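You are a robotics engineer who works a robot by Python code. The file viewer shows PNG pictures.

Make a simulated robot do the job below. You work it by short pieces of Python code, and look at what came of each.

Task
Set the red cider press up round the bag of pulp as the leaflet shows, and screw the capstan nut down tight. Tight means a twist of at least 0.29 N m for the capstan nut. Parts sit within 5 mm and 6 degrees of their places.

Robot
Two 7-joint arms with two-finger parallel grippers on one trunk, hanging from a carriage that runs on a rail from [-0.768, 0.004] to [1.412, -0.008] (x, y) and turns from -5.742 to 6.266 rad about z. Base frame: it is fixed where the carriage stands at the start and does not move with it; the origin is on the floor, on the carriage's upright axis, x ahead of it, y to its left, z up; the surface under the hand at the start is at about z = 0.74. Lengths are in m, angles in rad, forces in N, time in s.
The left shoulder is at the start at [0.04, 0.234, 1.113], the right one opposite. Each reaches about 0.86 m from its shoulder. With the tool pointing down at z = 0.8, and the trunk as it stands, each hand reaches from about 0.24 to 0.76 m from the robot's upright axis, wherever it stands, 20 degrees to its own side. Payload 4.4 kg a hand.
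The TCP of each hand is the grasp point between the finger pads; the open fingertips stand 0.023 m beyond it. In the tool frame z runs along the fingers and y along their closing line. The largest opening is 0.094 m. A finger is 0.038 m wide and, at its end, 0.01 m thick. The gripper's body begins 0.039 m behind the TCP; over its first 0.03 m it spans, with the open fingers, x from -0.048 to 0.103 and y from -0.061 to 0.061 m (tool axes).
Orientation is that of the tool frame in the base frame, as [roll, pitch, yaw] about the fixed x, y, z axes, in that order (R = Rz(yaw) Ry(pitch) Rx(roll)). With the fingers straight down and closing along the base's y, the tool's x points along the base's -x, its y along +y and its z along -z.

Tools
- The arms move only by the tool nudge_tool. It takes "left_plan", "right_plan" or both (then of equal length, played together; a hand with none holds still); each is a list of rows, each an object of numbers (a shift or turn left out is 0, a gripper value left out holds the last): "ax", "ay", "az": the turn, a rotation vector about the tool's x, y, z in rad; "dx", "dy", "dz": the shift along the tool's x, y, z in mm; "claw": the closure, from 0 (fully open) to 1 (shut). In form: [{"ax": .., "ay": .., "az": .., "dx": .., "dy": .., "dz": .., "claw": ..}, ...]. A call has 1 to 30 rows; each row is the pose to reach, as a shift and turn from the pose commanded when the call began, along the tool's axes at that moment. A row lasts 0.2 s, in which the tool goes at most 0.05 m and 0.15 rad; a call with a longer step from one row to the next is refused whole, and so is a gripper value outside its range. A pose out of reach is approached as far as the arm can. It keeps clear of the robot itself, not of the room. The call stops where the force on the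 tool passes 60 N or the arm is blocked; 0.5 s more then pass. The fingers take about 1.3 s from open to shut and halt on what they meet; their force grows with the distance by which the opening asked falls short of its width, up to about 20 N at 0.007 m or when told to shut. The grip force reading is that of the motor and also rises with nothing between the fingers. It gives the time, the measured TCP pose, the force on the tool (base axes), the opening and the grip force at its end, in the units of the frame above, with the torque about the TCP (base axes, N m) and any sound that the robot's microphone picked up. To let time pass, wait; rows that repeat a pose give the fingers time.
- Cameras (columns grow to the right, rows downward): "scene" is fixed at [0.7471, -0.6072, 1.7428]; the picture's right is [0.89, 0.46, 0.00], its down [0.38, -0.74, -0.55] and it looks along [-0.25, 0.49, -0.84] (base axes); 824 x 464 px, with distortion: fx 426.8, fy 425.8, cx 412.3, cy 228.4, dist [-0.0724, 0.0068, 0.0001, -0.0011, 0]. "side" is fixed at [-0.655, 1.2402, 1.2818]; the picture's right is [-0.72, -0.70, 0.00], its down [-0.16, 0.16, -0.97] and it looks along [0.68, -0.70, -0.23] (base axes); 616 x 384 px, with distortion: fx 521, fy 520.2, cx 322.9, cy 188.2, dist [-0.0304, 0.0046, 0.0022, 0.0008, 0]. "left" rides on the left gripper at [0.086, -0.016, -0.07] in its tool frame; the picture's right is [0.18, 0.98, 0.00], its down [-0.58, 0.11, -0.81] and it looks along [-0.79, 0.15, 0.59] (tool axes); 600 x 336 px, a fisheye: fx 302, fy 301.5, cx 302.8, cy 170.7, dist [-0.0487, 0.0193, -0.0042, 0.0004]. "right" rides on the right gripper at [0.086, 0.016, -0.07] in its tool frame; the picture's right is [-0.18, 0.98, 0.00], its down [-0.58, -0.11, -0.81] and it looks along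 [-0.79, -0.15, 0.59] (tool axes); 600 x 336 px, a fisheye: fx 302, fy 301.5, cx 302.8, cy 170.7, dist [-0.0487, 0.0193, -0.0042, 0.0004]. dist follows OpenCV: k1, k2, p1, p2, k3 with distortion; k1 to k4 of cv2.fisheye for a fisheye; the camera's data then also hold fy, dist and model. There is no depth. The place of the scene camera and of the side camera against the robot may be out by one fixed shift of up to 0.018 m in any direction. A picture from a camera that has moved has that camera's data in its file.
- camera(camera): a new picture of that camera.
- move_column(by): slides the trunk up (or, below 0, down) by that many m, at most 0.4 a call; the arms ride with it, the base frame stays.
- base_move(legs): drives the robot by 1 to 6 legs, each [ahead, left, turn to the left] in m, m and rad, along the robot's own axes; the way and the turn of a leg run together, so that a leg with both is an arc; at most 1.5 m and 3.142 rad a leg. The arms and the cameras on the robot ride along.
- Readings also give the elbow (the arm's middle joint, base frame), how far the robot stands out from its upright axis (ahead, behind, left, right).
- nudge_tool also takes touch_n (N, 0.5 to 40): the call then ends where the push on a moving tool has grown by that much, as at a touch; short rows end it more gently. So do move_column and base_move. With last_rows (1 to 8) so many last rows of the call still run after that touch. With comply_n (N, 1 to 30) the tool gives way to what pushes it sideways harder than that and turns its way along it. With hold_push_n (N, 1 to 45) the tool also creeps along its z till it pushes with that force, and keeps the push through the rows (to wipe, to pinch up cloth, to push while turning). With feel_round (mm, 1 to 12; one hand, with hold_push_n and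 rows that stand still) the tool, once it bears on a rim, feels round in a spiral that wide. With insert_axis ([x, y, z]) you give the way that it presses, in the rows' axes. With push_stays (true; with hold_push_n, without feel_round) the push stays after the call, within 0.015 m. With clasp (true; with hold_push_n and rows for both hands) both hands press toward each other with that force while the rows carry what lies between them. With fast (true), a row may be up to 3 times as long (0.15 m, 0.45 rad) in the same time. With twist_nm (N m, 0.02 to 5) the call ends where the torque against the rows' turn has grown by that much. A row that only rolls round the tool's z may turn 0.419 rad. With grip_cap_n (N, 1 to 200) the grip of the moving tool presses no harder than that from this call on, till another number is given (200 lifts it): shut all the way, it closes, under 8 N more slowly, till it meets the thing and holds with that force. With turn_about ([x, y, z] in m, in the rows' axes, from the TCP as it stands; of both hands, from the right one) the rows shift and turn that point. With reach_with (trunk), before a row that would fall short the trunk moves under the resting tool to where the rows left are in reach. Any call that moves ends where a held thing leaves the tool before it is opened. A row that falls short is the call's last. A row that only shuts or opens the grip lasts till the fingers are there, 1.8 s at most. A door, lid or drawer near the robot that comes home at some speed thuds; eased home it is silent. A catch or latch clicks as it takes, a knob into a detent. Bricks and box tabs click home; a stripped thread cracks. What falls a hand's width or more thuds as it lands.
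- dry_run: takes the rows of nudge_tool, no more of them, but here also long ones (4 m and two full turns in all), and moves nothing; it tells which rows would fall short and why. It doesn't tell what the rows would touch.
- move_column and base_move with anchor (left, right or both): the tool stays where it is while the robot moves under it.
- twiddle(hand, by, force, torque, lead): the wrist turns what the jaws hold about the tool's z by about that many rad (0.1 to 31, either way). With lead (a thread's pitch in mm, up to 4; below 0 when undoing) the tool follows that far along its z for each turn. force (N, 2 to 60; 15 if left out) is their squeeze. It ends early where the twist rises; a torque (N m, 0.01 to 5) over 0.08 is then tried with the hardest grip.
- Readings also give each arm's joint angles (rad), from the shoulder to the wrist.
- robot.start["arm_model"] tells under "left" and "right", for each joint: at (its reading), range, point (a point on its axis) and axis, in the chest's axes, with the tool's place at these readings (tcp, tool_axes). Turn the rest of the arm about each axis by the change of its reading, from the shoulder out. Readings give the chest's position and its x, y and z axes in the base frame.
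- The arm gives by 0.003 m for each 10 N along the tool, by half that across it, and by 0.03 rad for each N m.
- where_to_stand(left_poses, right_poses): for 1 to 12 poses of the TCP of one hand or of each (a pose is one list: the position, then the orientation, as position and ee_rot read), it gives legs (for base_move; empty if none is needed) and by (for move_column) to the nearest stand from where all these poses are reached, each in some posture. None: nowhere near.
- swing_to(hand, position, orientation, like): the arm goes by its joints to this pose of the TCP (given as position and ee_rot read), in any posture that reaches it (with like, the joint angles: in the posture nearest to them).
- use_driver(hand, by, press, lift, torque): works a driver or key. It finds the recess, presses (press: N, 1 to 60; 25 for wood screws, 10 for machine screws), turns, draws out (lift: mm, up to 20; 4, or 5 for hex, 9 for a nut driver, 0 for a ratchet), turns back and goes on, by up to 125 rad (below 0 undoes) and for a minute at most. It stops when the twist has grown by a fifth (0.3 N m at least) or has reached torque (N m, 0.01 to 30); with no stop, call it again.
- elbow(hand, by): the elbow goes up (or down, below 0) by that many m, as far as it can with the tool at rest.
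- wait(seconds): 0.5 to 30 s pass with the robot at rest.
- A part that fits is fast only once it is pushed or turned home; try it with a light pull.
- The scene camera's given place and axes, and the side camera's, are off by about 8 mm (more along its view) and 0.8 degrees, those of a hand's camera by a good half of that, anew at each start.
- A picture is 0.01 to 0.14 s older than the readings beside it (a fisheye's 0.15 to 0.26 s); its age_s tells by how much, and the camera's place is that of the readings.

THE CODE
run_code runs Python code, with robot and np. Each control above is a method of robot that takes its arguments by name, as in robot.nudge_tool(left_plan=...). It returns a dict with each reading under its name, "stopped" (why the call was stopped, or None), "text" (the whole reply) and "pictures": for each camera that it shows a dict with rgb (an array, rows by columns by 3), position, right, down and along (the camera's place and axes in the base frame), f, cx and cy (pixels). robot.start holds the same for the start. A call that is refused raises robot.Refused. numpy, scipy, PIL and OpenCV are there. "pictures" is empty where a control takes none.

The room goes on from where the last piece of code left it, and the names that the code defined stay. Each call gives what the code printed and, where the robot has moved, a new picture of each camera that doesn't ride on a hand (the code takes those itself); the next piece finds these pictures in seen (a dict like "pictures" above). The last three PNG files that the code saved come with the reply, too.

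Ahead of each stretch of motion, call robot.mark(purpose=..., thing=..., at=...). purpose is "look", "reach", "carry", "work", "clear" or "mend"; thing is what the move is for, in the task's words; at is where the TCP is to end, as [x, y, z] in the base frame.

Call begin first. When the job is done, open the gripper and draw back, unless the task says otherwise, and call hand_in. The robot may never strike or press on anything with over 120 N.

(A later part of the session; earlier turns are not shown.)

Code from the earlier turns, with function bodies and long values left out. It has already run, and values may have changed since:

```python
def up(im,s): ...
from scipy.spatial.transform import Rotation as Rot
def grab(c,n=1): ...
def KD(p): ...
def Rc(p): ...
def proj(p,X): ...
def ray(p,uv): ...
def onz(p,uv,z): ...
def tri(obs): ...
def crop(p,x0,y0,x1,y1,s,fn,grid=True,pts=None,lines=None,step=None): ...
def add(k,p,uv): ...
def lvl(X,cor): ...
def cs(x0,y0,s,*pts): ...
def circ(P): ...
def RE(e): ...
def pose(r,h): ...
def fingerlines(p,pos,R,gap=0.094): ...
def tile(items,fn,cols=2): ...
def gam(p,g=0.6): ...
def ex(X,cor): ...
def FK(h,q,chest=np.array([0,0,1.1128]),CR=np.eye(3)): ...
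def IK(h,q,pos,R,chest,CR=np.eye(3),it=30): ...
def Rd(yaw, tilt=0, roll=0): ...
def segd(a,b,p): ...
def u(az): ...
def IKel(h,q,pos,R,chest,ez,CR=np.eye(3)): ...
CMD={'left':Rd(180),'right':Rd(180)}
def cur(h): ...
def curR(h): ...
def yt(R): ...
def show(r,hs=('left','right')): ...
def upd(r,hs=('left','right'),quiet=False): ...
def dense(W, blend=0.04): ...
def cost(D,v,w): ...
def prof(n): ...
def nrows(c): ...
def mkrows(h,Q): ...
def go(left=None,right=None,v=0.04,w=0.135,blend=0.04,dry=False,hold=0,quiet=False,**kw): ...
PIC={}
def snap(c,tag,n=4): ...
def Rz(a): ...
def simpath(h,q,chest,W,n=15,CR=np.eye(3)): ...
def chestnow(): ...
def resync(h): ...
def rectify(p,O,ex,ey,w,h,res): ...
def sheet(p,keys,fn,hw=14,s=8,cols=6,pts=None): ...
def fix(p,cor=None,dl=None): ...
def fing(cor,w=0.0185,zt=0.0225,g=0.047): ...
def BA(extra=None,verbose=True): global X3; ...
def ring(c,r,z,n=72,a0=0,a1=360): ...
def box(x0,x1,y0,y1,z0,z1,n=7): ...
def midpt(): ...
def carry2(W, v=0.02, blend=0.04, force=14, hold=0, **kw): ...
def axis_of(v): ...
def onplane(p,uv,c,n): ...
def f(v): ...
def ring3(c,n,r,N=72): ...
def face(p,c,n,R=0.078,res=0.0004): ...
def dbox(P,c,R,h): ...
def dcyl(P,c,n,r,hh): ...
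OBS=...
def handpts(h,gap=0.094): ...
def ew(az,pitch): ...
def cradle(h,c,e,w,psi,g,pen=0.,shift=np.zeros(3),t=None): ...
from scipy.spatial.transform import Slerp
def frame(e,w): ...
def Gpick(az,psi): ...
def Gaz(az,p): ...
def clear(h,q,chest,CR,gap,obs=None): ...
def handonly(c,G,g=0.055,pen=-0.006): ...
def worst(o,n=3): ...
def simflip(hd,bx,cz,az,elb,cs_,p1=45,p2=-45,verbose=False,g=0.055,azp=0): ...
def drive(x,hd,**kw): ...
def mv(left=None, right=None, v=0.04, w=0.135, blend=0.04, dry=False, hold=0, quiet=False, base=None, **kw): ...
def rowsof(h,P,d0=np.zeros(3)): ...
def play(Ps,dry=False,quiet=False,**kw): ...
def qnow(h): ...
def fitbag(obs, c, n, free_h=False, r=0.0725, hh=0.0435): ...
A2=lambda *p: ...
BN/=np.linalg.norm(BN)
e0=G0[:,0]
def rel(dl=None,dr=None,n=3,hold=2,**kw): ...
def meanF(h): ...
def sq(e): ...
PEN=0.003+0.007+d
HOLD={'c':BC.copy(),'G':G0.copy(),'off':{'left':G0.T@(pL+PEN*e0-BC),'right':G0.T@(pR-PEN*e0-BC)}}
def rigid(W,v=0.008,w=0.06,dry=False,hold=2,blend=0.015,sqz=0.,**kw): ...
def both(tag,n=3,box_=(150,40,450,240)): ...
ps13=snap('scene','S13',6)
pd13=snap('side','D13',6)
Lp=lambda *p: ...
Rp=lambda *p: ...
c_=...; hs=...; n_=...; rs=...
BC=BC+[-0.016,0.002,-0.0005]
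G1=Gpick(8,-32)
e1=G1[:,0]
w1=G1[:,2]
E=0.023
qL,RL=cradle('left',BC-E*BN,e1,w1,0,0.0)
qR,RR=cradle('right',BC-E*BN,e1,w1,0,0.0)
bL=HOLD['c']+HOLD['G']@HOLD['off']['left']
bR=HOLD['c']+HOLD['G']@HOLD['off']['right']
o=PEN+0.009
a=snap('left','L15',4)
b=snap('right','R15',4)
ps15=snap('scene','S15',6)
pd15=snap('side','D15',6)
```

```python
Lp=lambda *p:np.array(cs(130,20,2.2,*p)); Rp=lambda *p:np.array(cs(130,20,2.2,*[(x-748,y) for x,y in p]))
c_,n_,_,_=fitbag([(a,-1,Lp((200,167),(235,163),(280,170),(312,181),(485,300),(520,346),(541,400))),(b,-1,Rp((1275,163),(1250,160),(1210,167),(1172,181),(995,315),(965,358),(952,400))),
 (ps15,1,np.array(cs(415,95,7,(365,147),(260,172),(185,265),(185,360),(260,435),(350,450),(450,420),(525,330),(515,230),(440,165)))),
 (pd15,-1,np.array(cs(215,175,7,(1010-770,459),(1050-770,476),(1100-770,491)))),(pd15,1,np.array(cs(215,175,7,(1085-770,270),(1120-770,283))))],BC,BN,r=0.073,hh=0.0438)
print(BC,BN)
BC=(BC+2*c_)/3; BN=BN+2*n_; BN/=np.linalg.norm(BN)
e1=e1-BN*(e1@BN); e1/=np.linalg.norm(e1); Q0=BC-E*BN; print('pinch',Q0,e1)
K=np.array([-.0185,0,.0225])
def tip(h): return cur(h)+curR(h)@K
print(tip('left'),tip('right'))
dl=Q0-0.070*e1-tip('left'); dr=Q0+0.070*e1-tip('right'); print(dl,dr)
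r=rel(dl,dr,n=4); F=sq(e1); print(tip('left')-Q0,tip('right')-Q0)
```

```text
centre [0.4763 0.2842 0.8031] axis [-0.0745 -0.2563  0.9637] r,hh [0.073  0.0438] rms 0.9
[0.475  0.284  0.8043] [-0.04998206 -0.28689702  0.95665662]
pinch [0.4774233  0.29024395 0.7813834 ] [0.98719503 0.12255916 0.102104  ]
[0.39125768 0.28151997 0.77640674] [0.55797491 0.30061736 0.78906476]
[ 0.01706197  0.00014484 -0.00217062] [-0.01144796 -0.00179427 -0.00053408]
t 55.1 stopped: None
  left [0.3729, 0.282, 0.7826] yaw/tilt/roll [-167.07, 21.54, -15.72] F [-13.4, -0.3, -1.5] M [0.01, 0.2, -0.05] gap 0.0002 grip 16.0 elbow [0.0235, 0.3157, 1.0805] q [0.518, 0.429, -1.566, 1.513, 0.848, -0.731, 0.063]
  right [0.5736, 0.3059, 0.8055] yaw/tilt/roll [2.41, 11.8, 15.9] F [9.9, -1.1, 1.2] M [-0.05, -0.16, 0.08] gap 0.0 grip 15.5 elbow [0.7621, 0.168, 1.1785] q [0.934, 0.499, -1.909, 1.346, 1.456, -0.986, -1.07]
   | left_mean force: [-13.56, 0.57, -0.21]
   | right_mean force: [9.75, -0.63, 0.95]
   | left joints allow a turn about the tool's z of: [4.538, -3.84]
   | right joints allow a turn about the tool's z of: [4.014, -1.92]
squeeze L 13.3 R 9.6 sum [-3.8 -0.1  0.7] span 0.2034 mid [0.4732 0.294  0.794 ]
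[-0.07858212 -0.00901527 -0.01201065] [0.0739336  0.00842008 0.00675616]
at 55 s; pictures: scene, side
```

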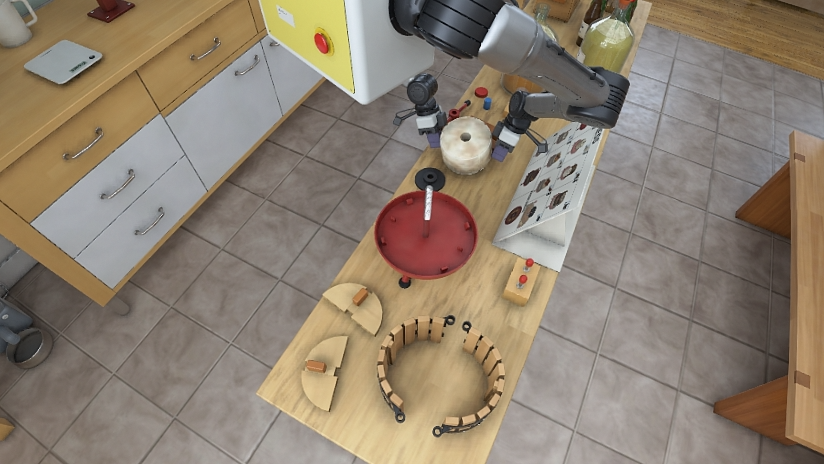

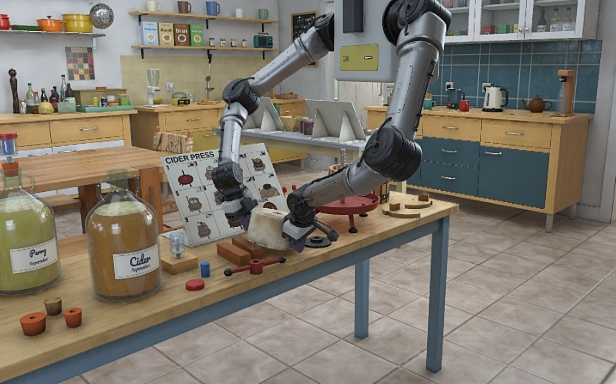

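```python
r=rel(0.007*e1+[0,0,0.002],-0.009*e1,n=4); F=sq(e1)
w1=w1-e1*(w1@e1); w1/=np.linalg.norm(w1); G1=frame(e1,w1)
Qm=(tip('left')+tip('right'))/2; print('pinch mid',Qm)
HOLD={'c':Qm.copy(),'G':G1.copy(),'off':{'left':G1.T@(cur('left')+0.00045*F*e1-Qm),'right':G1.T@(cur('right')-0.00045*F*e1-Qm)}}
if F>22:
    r=rigid([([Qm[0]+0.002,0.279,0.797],Gaz(7,-8)),([Qm[0]+0.003,0.268,0.808],Gaz(6,0))],v=0.004,w=0.04)
    print((tip('left')+tip('right'))/2)
    a=snap('left','L16',3); b=snap('right','R16',3); ps16=snap('scene','S16',4); pd16=snap('side','D16',4)
    tile([(a,100,20,500,240,1.9),(b,100,20,500,240,1.9)],'a.png'); tile([(ps16,410,95,525,195,6),(pd16,215,170,330,270,6)],'b.png')
```

```text
t 56.4 stopped: None
  left [0.3749, 0.2823, 0.7836] yaw/tilt/roll [-167.48, 20.86, -15.64] F [-27.8, -2.0, -0.7] M [-0.01, 0.17, -0.11] gap 0.0002 grip 15.3 elbow [0.0243, 0.3197, 1.0847] q [0.522, 0.424, -1.567, 1.513, 0.846, -0.749, 0.068]
  right [0.5738, 0.3068, 0.8056] yaw/tilt/roll [2.18, 10.71, 15.79] F [26.2, 2.4, 0.9] M [0.01, -0.45, 0.04] gap 0.0 grip 15.5 elbow [0.7614, 0.1694, 1.1792] q [0.939, 0.496, -1.915, 1.353, 1.435, -0.991, -1.04]
   | left_mean force: [-28.42, -1.79, -0.75]
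   | right_mean force: [26.33, 2.52, 0.48]
   | left joints allow a turn about the tool's z of: [4.538, -3.84]
   | right joints allow a turn about the tool's z of: [4.014, -1.92]
squeeze L 28.4 R 26.4 sum [-2.1  0.7 -0.3] span 0.2016 mid [0.4744 0.2946 0.7946]
pinch mid [0.47626353 0.29055364 0.77892516]
t 59.3 stopped: None
  left [0.3824, 0.2567, 0.8244] yaw/tilt/roll [-173.38, 15.18, -0.03] F [-28.1, -2.0, -0.5] M [0.0, 0.48, -0.01] gap 0.0002 grip 15.7 elbow [0.0328, 0.3073, 1.0731] q [0.492, 0.393, -1.583, 1.735, 0.403, -1.117, 0.372]
  right [0.5798, 0.2796, 0.8246] yaw/tilt/roll [5.96, 17.02, 0.25] F [25.6, 2.5, -1.5] M [0.04, -0.41, -0.03] gap 0.0 grip 15.7 elbow [0.8129, 0.1158, 1.1917] q [0.894, 0.695, -1.88, 1.616, 1.192, -0.738, -0.962]
   | left_mean force: [-28.02, -1.45, -0.37]
   | right_mean force: [25.69, 2.59, -0.09]
   | left joints allow a turn about the tool's z of: [4.363, -3.491]
   | right joints allow a turn about the tool's z of: [5.061, -2.269]
squeeze L 28.0 R 25.8 sum [-2.3  1.1 -0.5] span 0.1987 mid [0.4811 0.2682 0.8245]
clear [('rH-leaflet', 0.018), ('rH-block1', 0.028), ('lH-washer', 0.048), ('lH-table', 0.058)]
[0.48082873 0.26820143 0.80801506]
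at 59 s; pictures: scene, side, a.png, b.png
```

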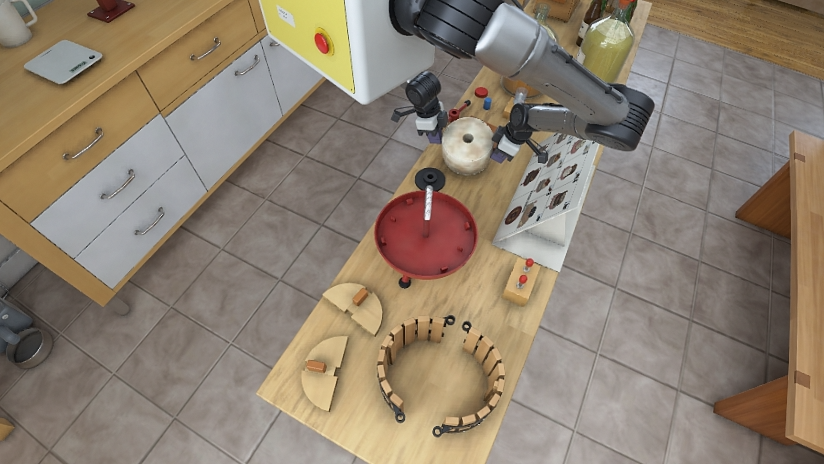

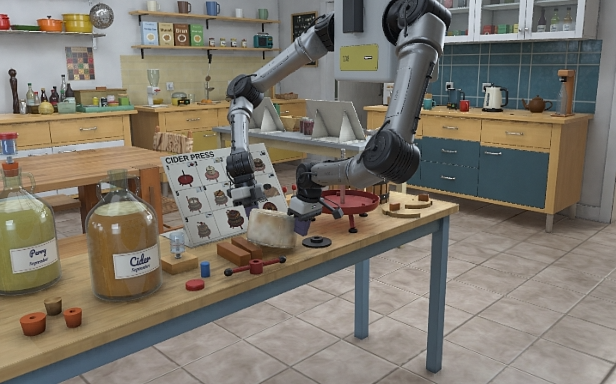

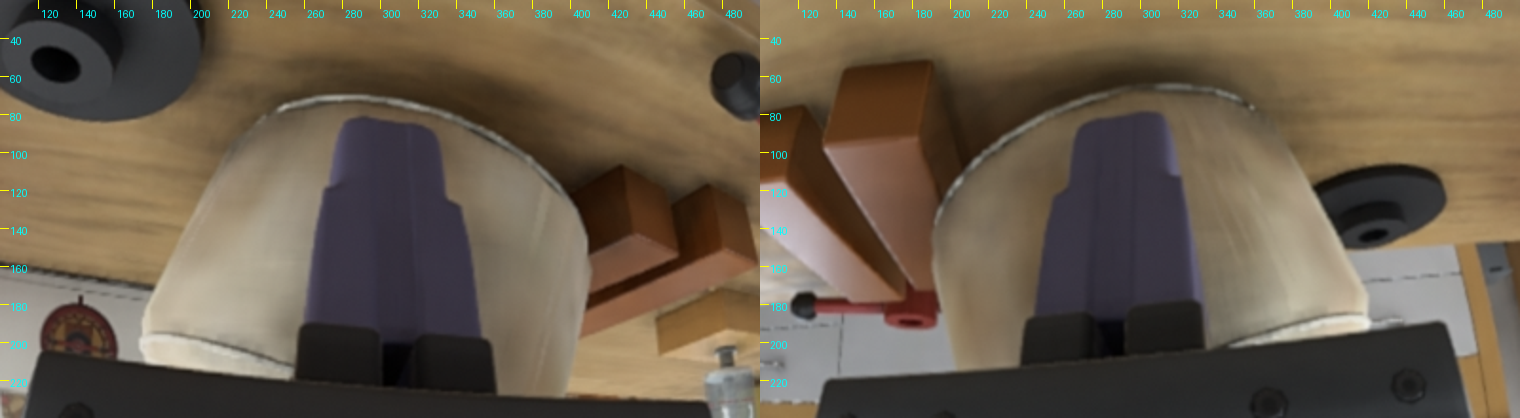

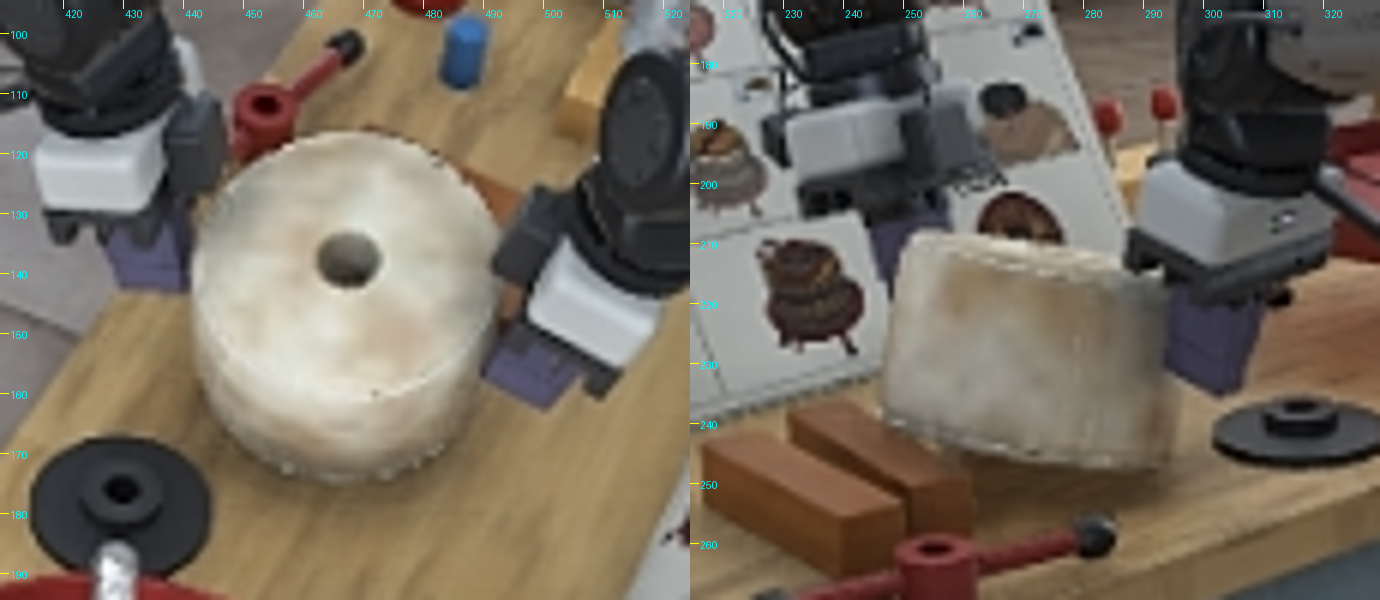

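```python
Lp=lambda *p:np.array(cs(100,20,1.9,*p)); Rp=lambda *p:np.array(cs(100,20,1.9,*[(x-760,y) for x,y in p]))
c_,n_,_,_=fitbag([(a,-1,Lp((282,107),(340,97),(400,104),(470,131),(530,168),(572,207))),(a,1,Lp((150,339),(210,343),(290,366))),(b,-1,Rp((1245,104),(1180,87),(1110,94),(1040,117),(980,155),(945,198))),(b,1,Rp((1360,322),(1300,323),(1230,342))),
 (ps16,1,np.array(cs(410,95,6,(340,133),(250,160),(197,240),(215,330),(290,388),(375,394),(455,355),(497,290),(450,170))))],BC+[0,-.01,-.003],BN,r=0.073,hh=0.0438)
print('tilt',np.degrees(np.arccos(n_[2])),'lowest',ring3(c_-0.045*n_,n_,0.073)[:,2].min())
for h in ('left','right'):
    d=tip(h)-c_; ax=d@n_; rv=d-ax*n_; print(h,'axial %.4f r %.4f az %.1f'%(ax,np.linalg.norm(rv),np.degrees(np.arctan2(rv[1],rv[0]))))
tile([(gam(a,.55),240,65,370,225,5),(gam(b,.55),225,65,355,225,5)],'a.png')
tile([(gam(PIC['L13'],.55),160,60,260,225,5),(gam(PIC['L13'],.55),335,80,450,235,5)],'b.png')
```

```text
centre [0.4816 0.2829 0.8025] axis [ 0.0302 -0.257   0.9659] r,hh [0.0729 0.0426] rms 1.41
tilt 14.995007030861261 lowest 0.7401192257170344
left axial 0.0086 r 0.0789 az -164.4
right axial 0.0096 r 0.0739 az -2.7
at 59 s; pictures: a.png, b.png
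```

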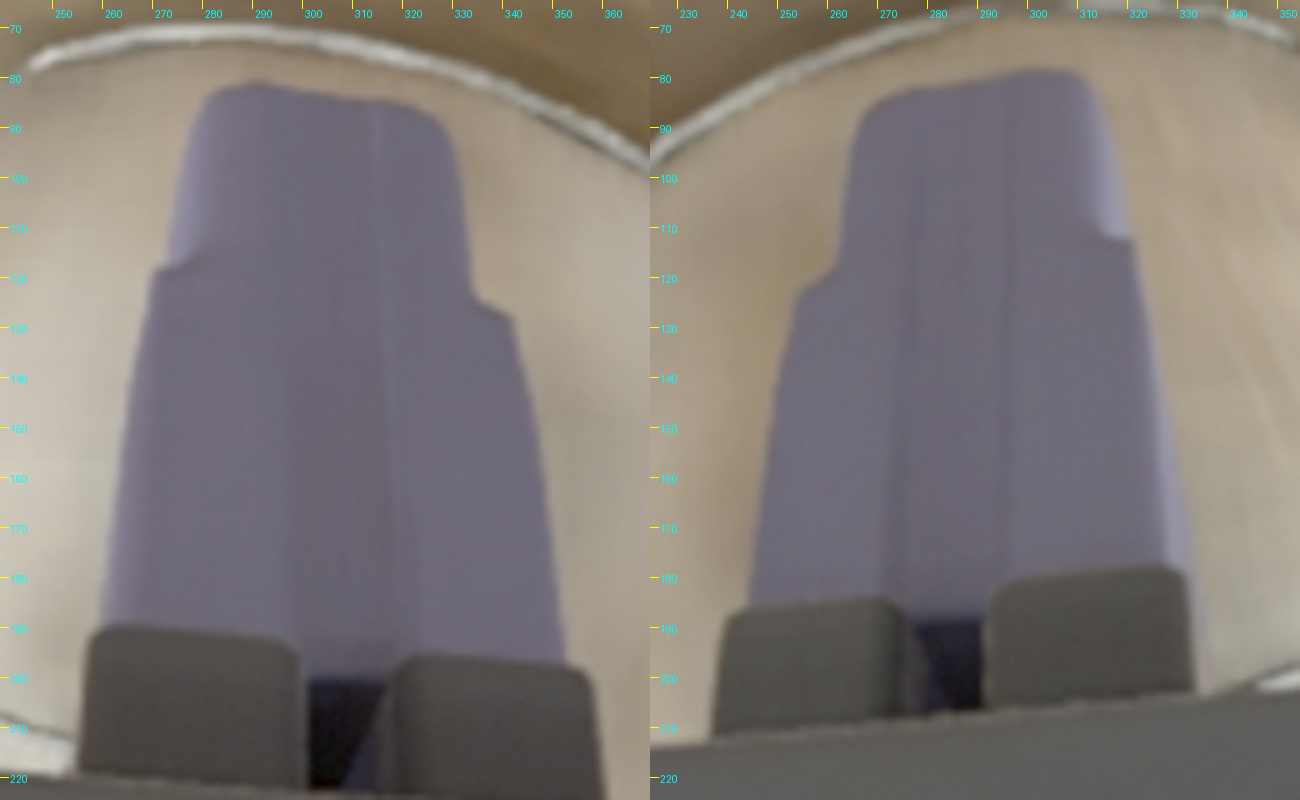

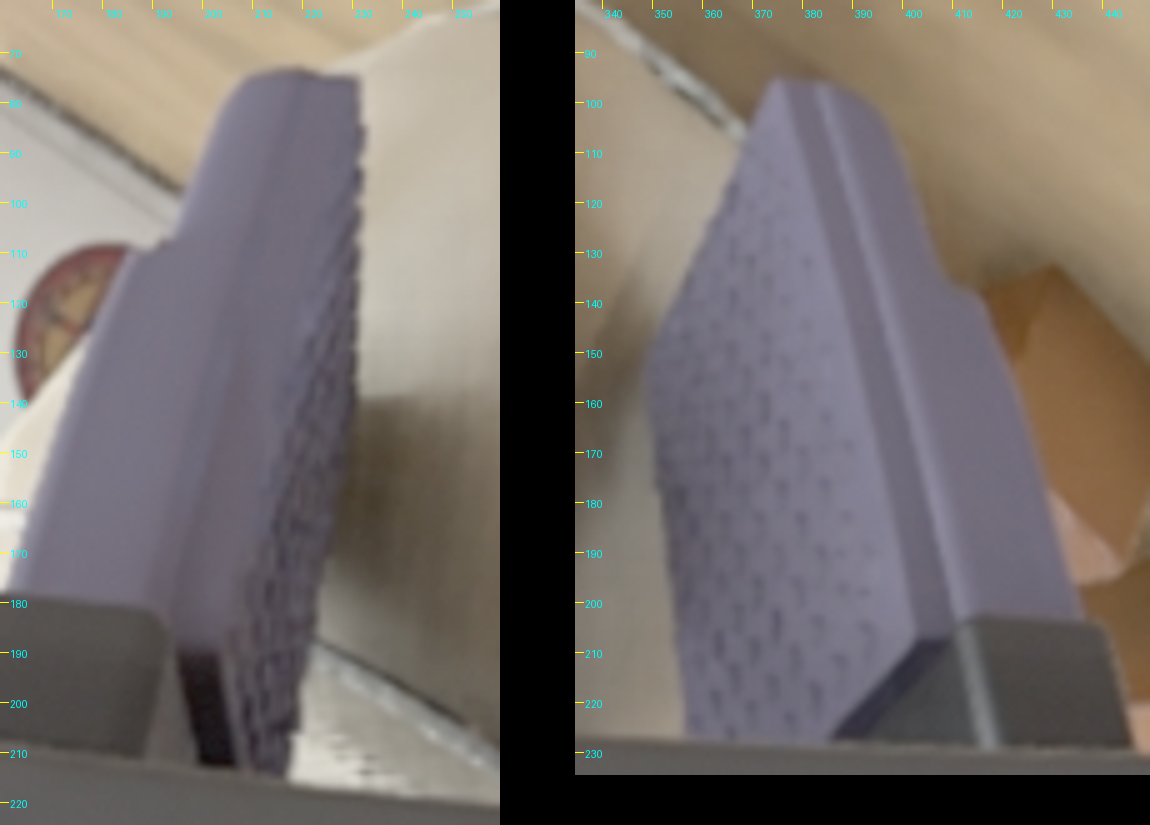

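```python
BC=c_.copy(); BN=n_.copy()
def handpts(h,gap=0.094):
    g=gap/2; cy=0.016 if h=='right' else -0.016
    cam=box(-.012,.012,-.012,.012,-.012,.012,3)@Rot.from_euler('y',-0.93).as_matrix().T+[.09,cy,-.073]
    return np.r_[box(-.019,.019,g,g+.01,.005,.023,4),box(-.019,.019,-g-.01,-g,.005,.023,4),box(-.02,.02,g,g+.014,-.039,.005,5),box(-.02,.02,-g-.014,-g,-.039,.005,5),box(-.03,.03,-.061,.061,-.09,-.039,9),box(-.05,-.03,-.025,.025,-.095,-.053,4),cam,np.linspace([.03,cy,-.095],[.08,cy,-.075],5)]
HP={}
def padpose(h,Q,e,w,al,t,s=0.075):
    # one pad corner on the pinch axis; the free finger lies toward l = w x e (the +y side)
    o=e if h=='right' else -e; l=np.cross(w,e); t=np.radians(t); al=np.radians(al)
    o2=np.cos(al)*o+np.sin(al)*l; l2=np.cos(al)*l-np.sin(al)*o
    z=-np.cos(t)*w-np.sin(t)*o2; x=np.cos(t)*o2-np.sin(t)*w; R=np.c_[x,np.cross(z,x),z]
    k=np.array([-.0188,-0.047*np.sign(R[:,1]@l2),.0228]); return Q+s*o-R@k,R,k
def padcheck(Q,az,pitch,al,t,ths,E=0.023,s=0.075):
    e,w=ew(az,pitch); out={}
    for h in ('left','right'):
        p,R,k=padpose(h,Q,e,w,al,t,s); Hl=handpts(h); H=p+Hl@R.T; far=np.linalg.norm(Hl-k,axis=1)>0.04
        for th in ths:
            n=ew(az,th)[1]; d=dcyl(H[far],Q+E*n,n,0.076,0.046); key=h[0]+'-bag'
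            if d.min()<out.get(key,(9,))[0]: out[key]=(round(float(d.min()),3),th,Hl[far][d.argmin()].round(3).tolist())
        A=np.array([p-R[:,2]*.162,p-R[:,2]*.11])
        for kk,f in OBS.items():
            out[h[0]+'H-'+kk]=(round(float(f(H).min()),3),); out[h[0]+'W-'+kk]=(round(float((f(A)-[.06,.04]).min()),3),)
    return sorted(out.items(),key=lambda x:x[1][0])[:4]
OBS['block1']=lambda P:dbox(P,np.array([.508,.357,.755]),Rz(-0.12),np.array([.07,.02,.016]))
Q0=BC-0.023*BN
for al,t,pitch in ((27,28,20),(25,25,15),(27,25,10),(30,30,15)):
    print(al,t,pitch,'start',padcheck(Q0,3,pitch,al,t,[15,25]))
    print('      mid',padcheck(np.array([.485,.268,.812]),3,pitch,al,t,range(35,100,5)))
    print('      end',padcheck(np.array([.485,.255,.84]),3,pitch,al,t,range(100,215,5)))
```

```text
27 28 20 start [('l-bag', (0.008, 15, [-0.03, -0.015, -0.039])), ('r-bag', (0.008, 15, [-0.03, 0.015, -0.039])), ('rH-block1', (0.017,)), ('lH-table', (0.027,))]
      mid [('l-bag', (0.009, 35, [-0.05, -0.025, -0.053])), ('r-bag', (0.009, 35, [-0.05, 0.025, -0.053])), ('rH-leaflet', (0.039,)), ('rH-block1', (0.048,))]
      end [('l-bag', (0.01, 180, [-0.019, 0.047, 0.023])), ('r-bag', (0.01, 180, [-0.019, -0.047, 0.023])), ('rH-leaflet', (0.054,)), ('rH-block1', (0.076,))]
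25 25 15 start [('l-bag', (0.007, 25, [-0.05, -0.008, -0.053])), ('r-bag', (0.007, 25, [-0.05, 0.008, -0.053])), ('rH-block1', (0.02,)), ('rH-block2', (0.021,))]
      mid [('l-bag', (0.008, 35, [-0.05, -0.025, -0.053])), ('r-bag', (0.008, 35, [-0.05, 0.025, -0.053])), ('rH-leaflet', (0.038,)), ('rH-block1', (0.049,))]
      end [('l-bag', (0.013, 175, [-0.019, 0.047, 0.023])), ('r-bag', (0.013, 175, [-0.019, -0.047, 0.023])), ('rH-leaflet', (0.052,)), ('rH-block1', (0.077,))]
27 25 10 start [('l-bag', (0.006, 25, [-0.05, -0.025, -0.053])), ('r-bag', (0.006, 25, [-0.05, 0.025, -0.053])), ('rH-block2', (0.012,)), ('rH-block1', (0.019,))]
      mid [('l-bag', (0.011, 35, [-0.05, -0.025, -0.053])), ('r-bag', (0.011, 35, [-0.05, 0.025, -0.053])), ('rH-leaflet', (0.038,)), ('rH-block1', (0.042,))]
      end [('l-bag', (0.009, 210, [-0.019, 0.047, 0.023])), ('r-bag', (0.009, 210, [-0.019, -0.047, 0.023])), ('rH-leaflet', (0.052,)), ('rH-block1', (0.07,))]
30 30 15 start [('l-bag', (0.009, 25, [-0.05, -0.008, -0.053])), ('r-bag', (0.009, 25, [-0.05, 0.008, -0.053])), ('rH-block1', (0.016,)), ('rH-block2', (0.019,))]
      mid [('l-bag', (0.007, 35, [-0.019, 0.047, 0.023])), ('r-bag', (0.007, 35, [-0.019, -0.047, 0.023])), ('rH-leaflet', (0.038,)), ('rH-block1', (0.045,))]
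      end [('l-bag', (0.007, 175, [-0.019, 0.047, 0.023])), ('r-bag', (0.007, 175, [-0.019, -0.047, 0.023])), ('rH-leaflet', (0.052,)), ('rH-block1', (0.074,))]
at 59 s; pictures: none, as the robot has not moved
```

```python
AL,TT,PIT=27,30,18
e2,w2=ew(3,PIT); Q0=BC-E*BN
ecur=HOLD['G'][:,0]
W={}; base={}
for h,sg in (('left',-1),('right',1)):
    base[h]=HOLD['c']+HOLD['G']@HOLD['off'][h]
    p,R,k=padpose(h,Q0,e2,w2,AL,TT,0.086)
    W[h]=[(cur(h)+sg*0.008*ecur+[0,0.002,0.002],None,1.0),(p+sg*0.002*e2+[0,-0.004,0.02],R,0.0),(p,R,0.0)]
    ch,CR=chestnow(); q=qnow(h); R0_=CMD[h]; pts=[(W[h][0][0],R0_,1.0)]+W[h][1:]; mn={}
    for (p0,Ra,c0_),(p1,Rb,c1_) in zip(pts[:-1],pts[1:]):
        sl=Slerp([0,1],Rot.from_matrix([Ra,Rb]))
        for s in np.linspace(0,1,11):
            pp=p0+(p1-p0)*s; Rr=sl(s).as_matrix(); q,er=IK(h,q,pp,Rr,ch,CR)
            for gp in (0.094*(1-(c0_+(c1_-c0_)*s)),0.094*(1-(c0_+(c1_-c0_)*max(0,s-0.4)))):
                H=pp+handpts(h,gp)@Rr.T; mn['bag']=min(mn.get('bag',9),dcyl(H,BC,BN,0.076,0.046).min())
            for kk,v in clear(h,q,ch,CR,0.094).items(): mn[kk]=min(mn.get(kk,9),v)
    print(h,q.round(2),er,FK(h,q,ch,CR)[2][3].round(3),worst(mn,4))
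r=mv(left=W['left'],right=W['right'],base=base,v=0.01,w=0.07,blend=0.005,dry=True)
```

```text
left [ 0.69  0.43 -1.76  1.58  0.42 -0.71 -0.13] 8.290312585475513e-06 [0.036 0.359 1.114] [('bag', -0.0), ('lH-table', 0.025), ('lH-nut', 0.033), ('lH-block1', 0.034)]
right [ 0.87  0.58 -1.81  1.34  1.59 -0.62 -1.87] 7.960414204588595e-06 [0.78  0.139 1.171] [('bag', -0.001), ('rH-leaflet', 0.013), ('rH-block2', 0.023), ('rH-block1', 0.024)]
15 rows: every row is in reach
at 59 s; pictures: scene, side
```

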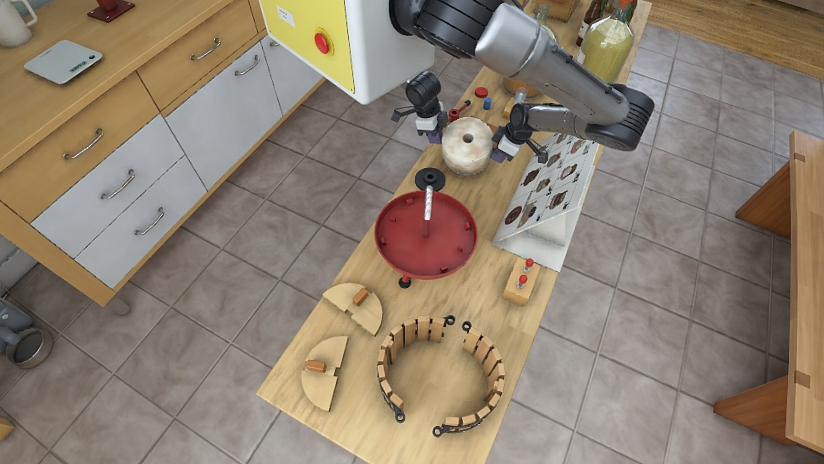

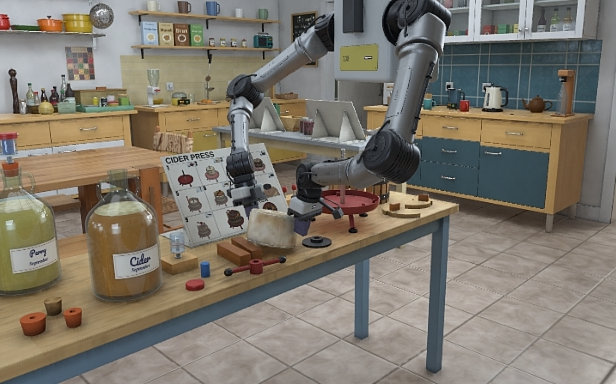

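```python
def pathmin(h,pts):
    ch,CR=chestnow(); q=qnow(h); mn={}
    for j,((p0,Ra,c0_),(p1,Rb,c1_)) in enumerate(zip(pts[:-1],pts[1:])):
        sl=Slerp([0,1],Rot.from_matrix([Ra,Rb]))
        for s in np.linspace(0,1,7):
            pp=p0+(p1-p0)*s; Rr=sl(s).as_matrix(); q,er=IK(h,q,pp,Rr,ch,CR); cl=c0_+(c1_-c0_)*s
            for gp in (0.094*(1-cl),0.094*(1-min(1,cl+0.25))):
                H=pp+handpts(h,gp)@Rr.T; mn['bag%d'%j]=min(mn.get('bag%d'%j,9),dcyl(H,BC,BN,0.076,0.046).min())
            for kk,v in clear(h,q,ch,CR,0.094).items(): mn[kk]=min(mn.get(kk,9),v)
    return mn
okk=True
for h,sg in (('left',-1),('right',1)):
    p,R,k=padpose(h,Q0,e2,w2,AL,TT,0.086)
    p1=cur(h)+sg*0.008*ecur+[0,0.003,0.004]; p3=p+sg*0.003*e2+[0,-0.004,0.02]
    Rm=Slerp([0,1],Rot.from_matrix([CMD[h],R]))(0.5).as_matrix()
    W[h]=[(p1,CMD[h],1.0),((p1+p3)/2+sg*0.008*e2+[0,0,0.008],Rm,0.25),(p3,R,0.0),(p,R,0.0)]
    m=pathmin(h,W[h]); print(h,worst(m,5)); okk&=min(m.values())>0.002
if okk:
    r=mv(left=W['left'],right=W['right'],base=base,v=0.01,w=0.06,blend=0.005)
    a=snap('left','L17',4); b=snap('right','R17',4); ps17=snap('scene','S17',6); pd17=snap('side','D17',6)
    tile([crop(p,100,20,500,240,1.9,'t.jpg',lines=[proj(fix(p),ring3(BC+k*hs*BN,BN,rs)) for k in (1,-1)]) for p in (a,b)],'a.png')
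    tile([crop(p,*bb,sc,'t.jpg',lines=[proj(fix(p),ring3(BC+k*hs*BN,BN,rs)) for k in (1,-1)]) for p,bb,sc in ((ps17,(415,95,525,190),7),(pd17,(215,175,325,270),7))],'b.png')
```

```text
left [('bag2', 0.005), ('bag0', 0.007), ('bag1', 0.009), ('lH-table', 0.025), ('lH-nut', 0.033)]
right [('bag0', 0.004), ('bag2', 0.005), ('bag1', 0.008), ('rH-leaflet', 0.011), ('rH-block2', 0.023)]
t 63.0 stopped: None
  left [0.3926, 0.3308, 0.812] yaw/tilt/roll [148.85, 20.68, 15.81] F [-0.8, 0.1, -0.6] M [0.03, 0.01, -0.02] gap 0.0932 grip 0.1 elbow [0.0386, 0.3593, 1.1114] q [0.691, 0.426, -1.759, 1.593, 0.422, -0.723, -0.127]
  right [0.5664, 0.3428, 0.8073] yaw/tilt/roll [37.18, 20.63, -15.77] F [0.1, 1.0, -0.1] M [0.01, 0.02, 0.0] gap 0.0936 grip 0.2 elbow [0.7822, 0.1409, 1.1725] q [0.867, 0.579, -1.812, 1.349, 1.574, -0.625, -1.857]
   | left joints allow a turn about the tool's z of: [4.014, -4.189]
   | right joints allow a turn about the tool's z of: [4.887, -1.047]
at 63 s; pictures: scene, side, a.png, b.png
```

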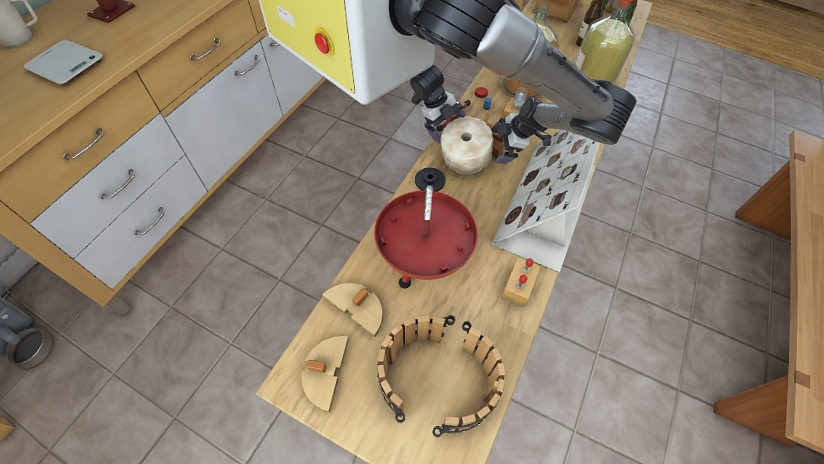

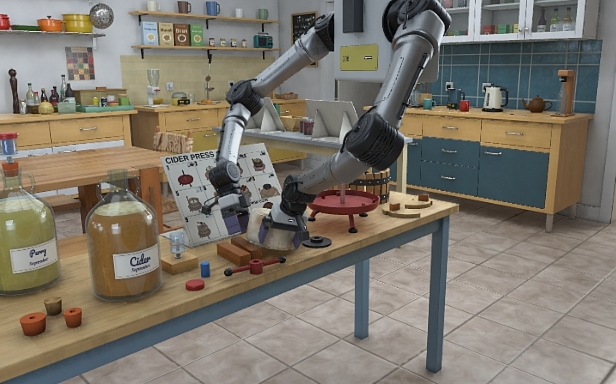

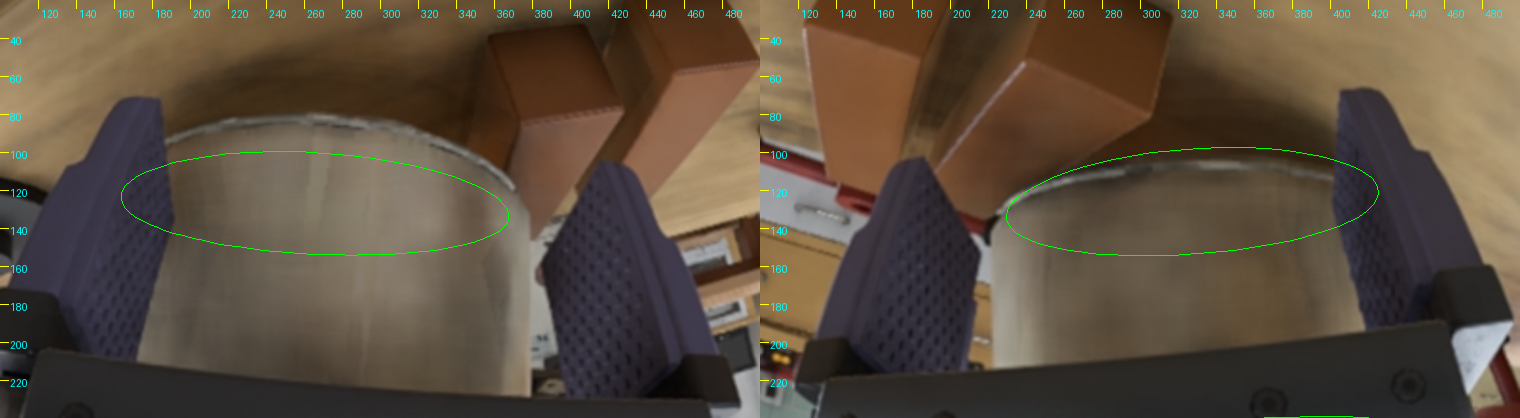

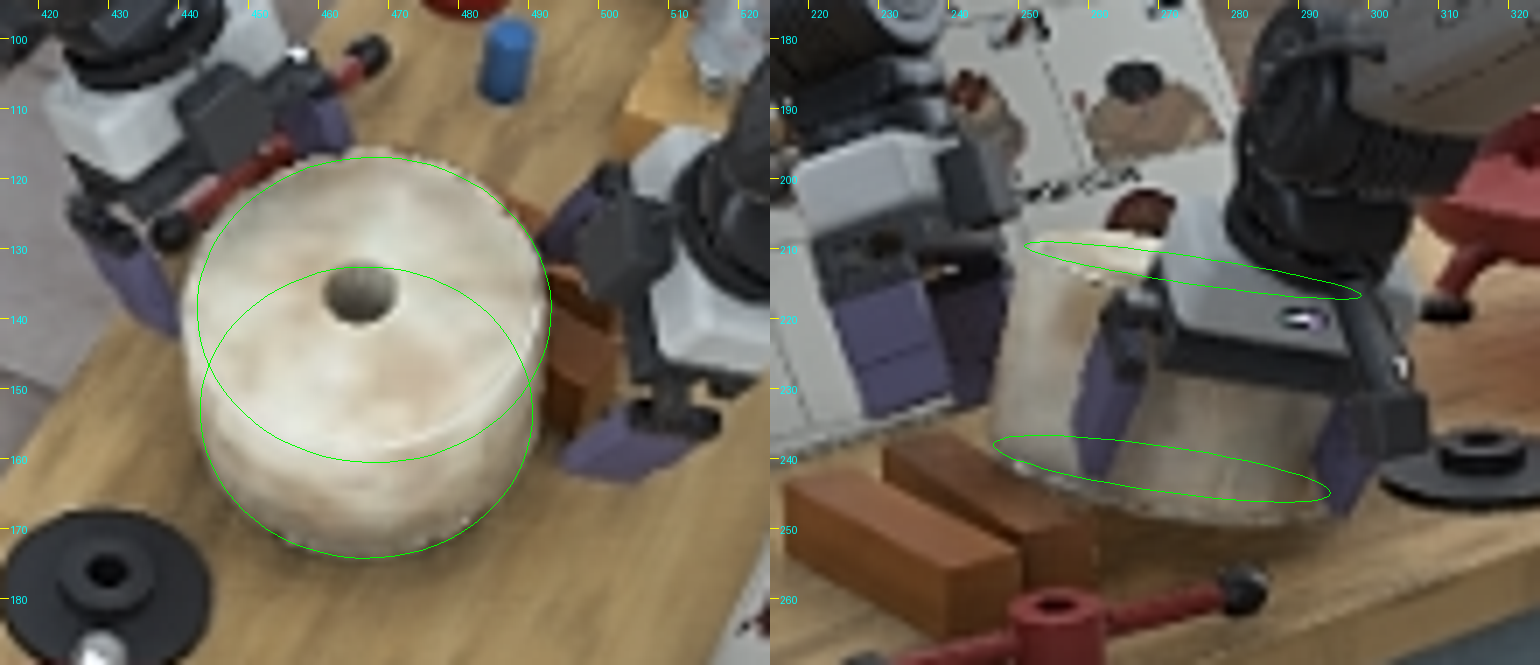

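```python
Lp=lambda *p:np.array(cs(100,20,1.9,*p)); Rp=lambda *p:np.array(cs(100,20,1.9,*[(x-760,y) for x,y in p]))
c_,n_,_,_=fitbag([(a,-1,Lp((175,139),(230,124),(300,119),(370,127),(440,146),(500,177))),(b,-1,Rp((1325,177),(1260,166),(1200,165),(1130,171),(1060,186),(1005,209))),
 (ps17,1,np.array(cs(415,95,7,(375,149),(265,175),(190,265),(190,360),(265,435),(355,451),(455,420),(532,330),(522,230),(450,167))))],np.array([.478,.284,.803]),np.array([-.07,-.256,.964]),r=0.073,hh=0.0435)
BC=c_; BN=n_; Q0=BC-E*BN
e3=e2-BN*(e2@BN); e3/=np.linalg.norm(e3); w3=w2-e3*(w2@e3); w3/=np.linalg.norm(w3); print(Q0,e3)
KK={}; W={}
for h in ('left','right'):
    p,R,KK[h]=padpose(h,Q0,e3,w3,AL,TT,0.080); p2=padpose(h,Q0,e3,w3,AL,TT,0.0715)[0]
    W[h]=[(p,R,0.),(p2,R,0.)]; print(h,p-cur(h),worst(pathmin(h,[(cur(h),CMD[h],0.),W[h][0]]),3))
def tip(h): return cur(h)+curR(h)@KK[h]
def tipinfo(c,n):
    for h in ('left','right'):
        d=tip(h)-c; ax=d@n; rv=d-ax*n; print(h,'axial %.4f r %.4f az %.1f'%(ax,np.linalg.norm(rv),np.degrees(np.arctan2(rv[1],rv[0]))))
r=mv(left=W['left'],right=W['right'],v=0.005,w=0.04,blend=0.002,hold=2); F=sq(e3); tipinfo(BC,BN)
```

```text
centre [0.4791 0.2856 0.8015] axis [-0.0928 -0.2497  0.9639] r,hh [0.073  0.0435] rms 1.02
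[0.48120698 0.29134146 0.77937016] [0.99438982 0.02607128 0.10251426]
left [ 0.00173474  0.00681749 -0.01456646] [('bag0', -0.001), ('lH-table', 0.013), ('lH-block2', 0.025)]
right [-0.00634693 -0.00083765  0.00721788] [('bag0', -0.001), ('rH-leaflet', 0.014), ('rH-block1', 0.022)]
t 65.7 stopped: None
  left [0.3973, 0.3393, 0.7964] yaw/tilt/roll [145.65, 24.92, 18.51] F [-5.5, 0.6, -1.3] M [0.02, 0.14, -0.22] gap 0.0937 grip 1.8 elbow [0.037, 0.3513, 1.1066] q [0.668, 0.419, -1.752, 1.511, 0.389, -0.565, -0.155]
  right [0.5515, 0.3424, 0.8131] yaw/tilt/roll [34.95, 16.04, -13.13] F [-0.3, 0.0, -0.5] M [0.03, -0.02, -0.03] gap 0.0936 grip 0.0 elbow [0.7782, 0.1581, 1.1819] q [0.93, 0.555, -1.899, 1.429, 1.351, -0.625, -1.553]
   | left_mean force: [-5.62, 0.02, -0.67]
   | right_mean force: [0.65, -0.25, 0.44]
   | left joints allow a turn about the tool's z of: [4.189, -4.189]
   | right joints allow a turn about the tool's z of: [5.585, -1.396]
squeeze L 5.7 R 0.7 sum [-5.  -0.2 -0.2] span 0.1551 mid [0.4744 0.3408 0.8048]
left axial -0.0247 r 0.0776 az -179.4
right axial -0.0235 r 0.0714 az 1.9
at 66 s; pictures: scene, side
```

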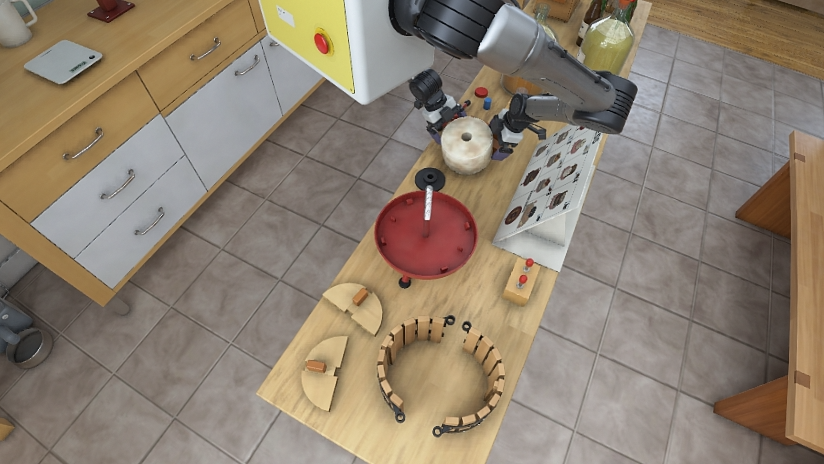

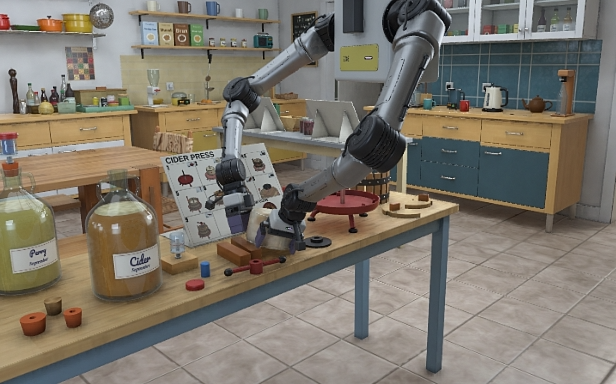

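```python
r=rel(0.010*e3,-0.0145*e3,n=4); F=sq(e3); tipinfo(BC,BN)
Qm=(tip('left')+tip('right'))/2; G3=frame(e3,w3); print('pinch mid',Qm)
HOLD={'c':Qm.copy(),'G':G3.copy(),'off':{'left':G3.T@(cur('left')+0.00048*F*e3-Qm),'right':G3.T@(cur('right')-0.00048*F*e3-Qm)}}
def look(tag):
    a=snap('left','L'+tag,3); b=snap('right','R'+tag,3); s_=snap('scene','S'+tag,4); d_=snap('side','D'+tag,4)
    tile([(a,100,0,500,240,1.9),(b,100,0,500,240,1.9)],'a.png'); tile([(s_,410,95,525,200,6),(d_,215,165,330,270,6)],'b.png'); return a,b,s_,d_
if F>17:
    r=rigid([(Qm+[0,-0.005,0.012],None)],v=0.003); print((tip('left')+tip('right'))/2-Qm)
    a,b,_,_=look('18')
```

```text
t 67.0 stopped: None
  left [0.399, 0.3401, 0.7955] yaw/tilt/roll [144.67, 24.06, 17.66] F [-23.1, 0.1, 2.1] M [-0.12, 0.62, -1.14] gap 0.0942 grip 1.4 elbow [0.0415, 0.3584, 1.1129] q [0.696, 0.407, -1.78, 1.503, 0.438, -0.572, -0.185]
  right [0.5504, 0.343, 0.8122] yaw/tilt/roll [36.04, 15.01, -11.87] F [20.3, 0.5, 6.9] M [-0.36, -0.57, 0.98] gap 0.094 grip 1.6 elbow [0.7737, 0.1616, 1.1836] q [0.935, 0.539, -1.908, 1.429, 1.325, -0.651, -1.538]
   | left_mean force: [-23.63, 0.32, 3.08]
   | right_mean force: [19.79, -0.17, 6.86]
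   | left joints allow a turn about the tool's z of: [4.189, -4.014]
   | right joints allow a turn about the tool's z of: [5.411, -1.571]
squeeze L 23.2 R 20.4 sum [-3.8  0.2  9.9] span 0.1523 mid [0.4747 0.3416 0.8038]
left axial -0.0256 r 0.0777 az -179.6
right axial -0.0241 r 0.0723 az 2.1
pinch mid [0.47860646 0.29281099 0.77758016]
t 68.9 stopped: None
  left [0.4007, 0.3342, 0.8034] yaw/tilt/roll [144.56, 23.09, 18.31] F [-21.6, -0.9, -10.4] M [0.43, 0.66, -1.04] gap 0.0942 grip 2.0 elbow [0.0367, 0.3586, 1.1129] q [0.684, 0.414, -1.763, 1.545, 0.4, -0.621, -0.169]
  right [0.551, 0.3352, 0.8222] yaw/tilt/roll [36.44, 14.38, -12.4] F [21.6, 0.1, -4.1] M [0.16, -0.55, 1.07] gap 0.094 grip 1.6 elbow [0.7845, 0.1576, 1.1851] q [0.944, 0.565, -1.911, 1.484, 1.272, -0.654, -1.489]
   | left_mean force: [-21.71, -0.95, -9.24]
   | right_mean force: [21.34, 0.17, -3.38]
   | left joints allow a turn about the tool's z of: [4.189, -4.014]
   | right joints allow a turn about the tool's z of: [5.411, -1.571]
squeeze L 22.6 R 20.9 sum [ -0.4  -0.8 -12.6] span 0.1514 mid [0.4758 0.3347 0.8128]
clear [('rH-block1', 0.019), ('lH-block1', 0.026), ('lH-table', 0.027), ('lH-nut', 0.027)]
[ 0.0012487  -0.00642716  0.0081857 ]
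at 69 s; pictures: scene, side, a.png, b.png
```

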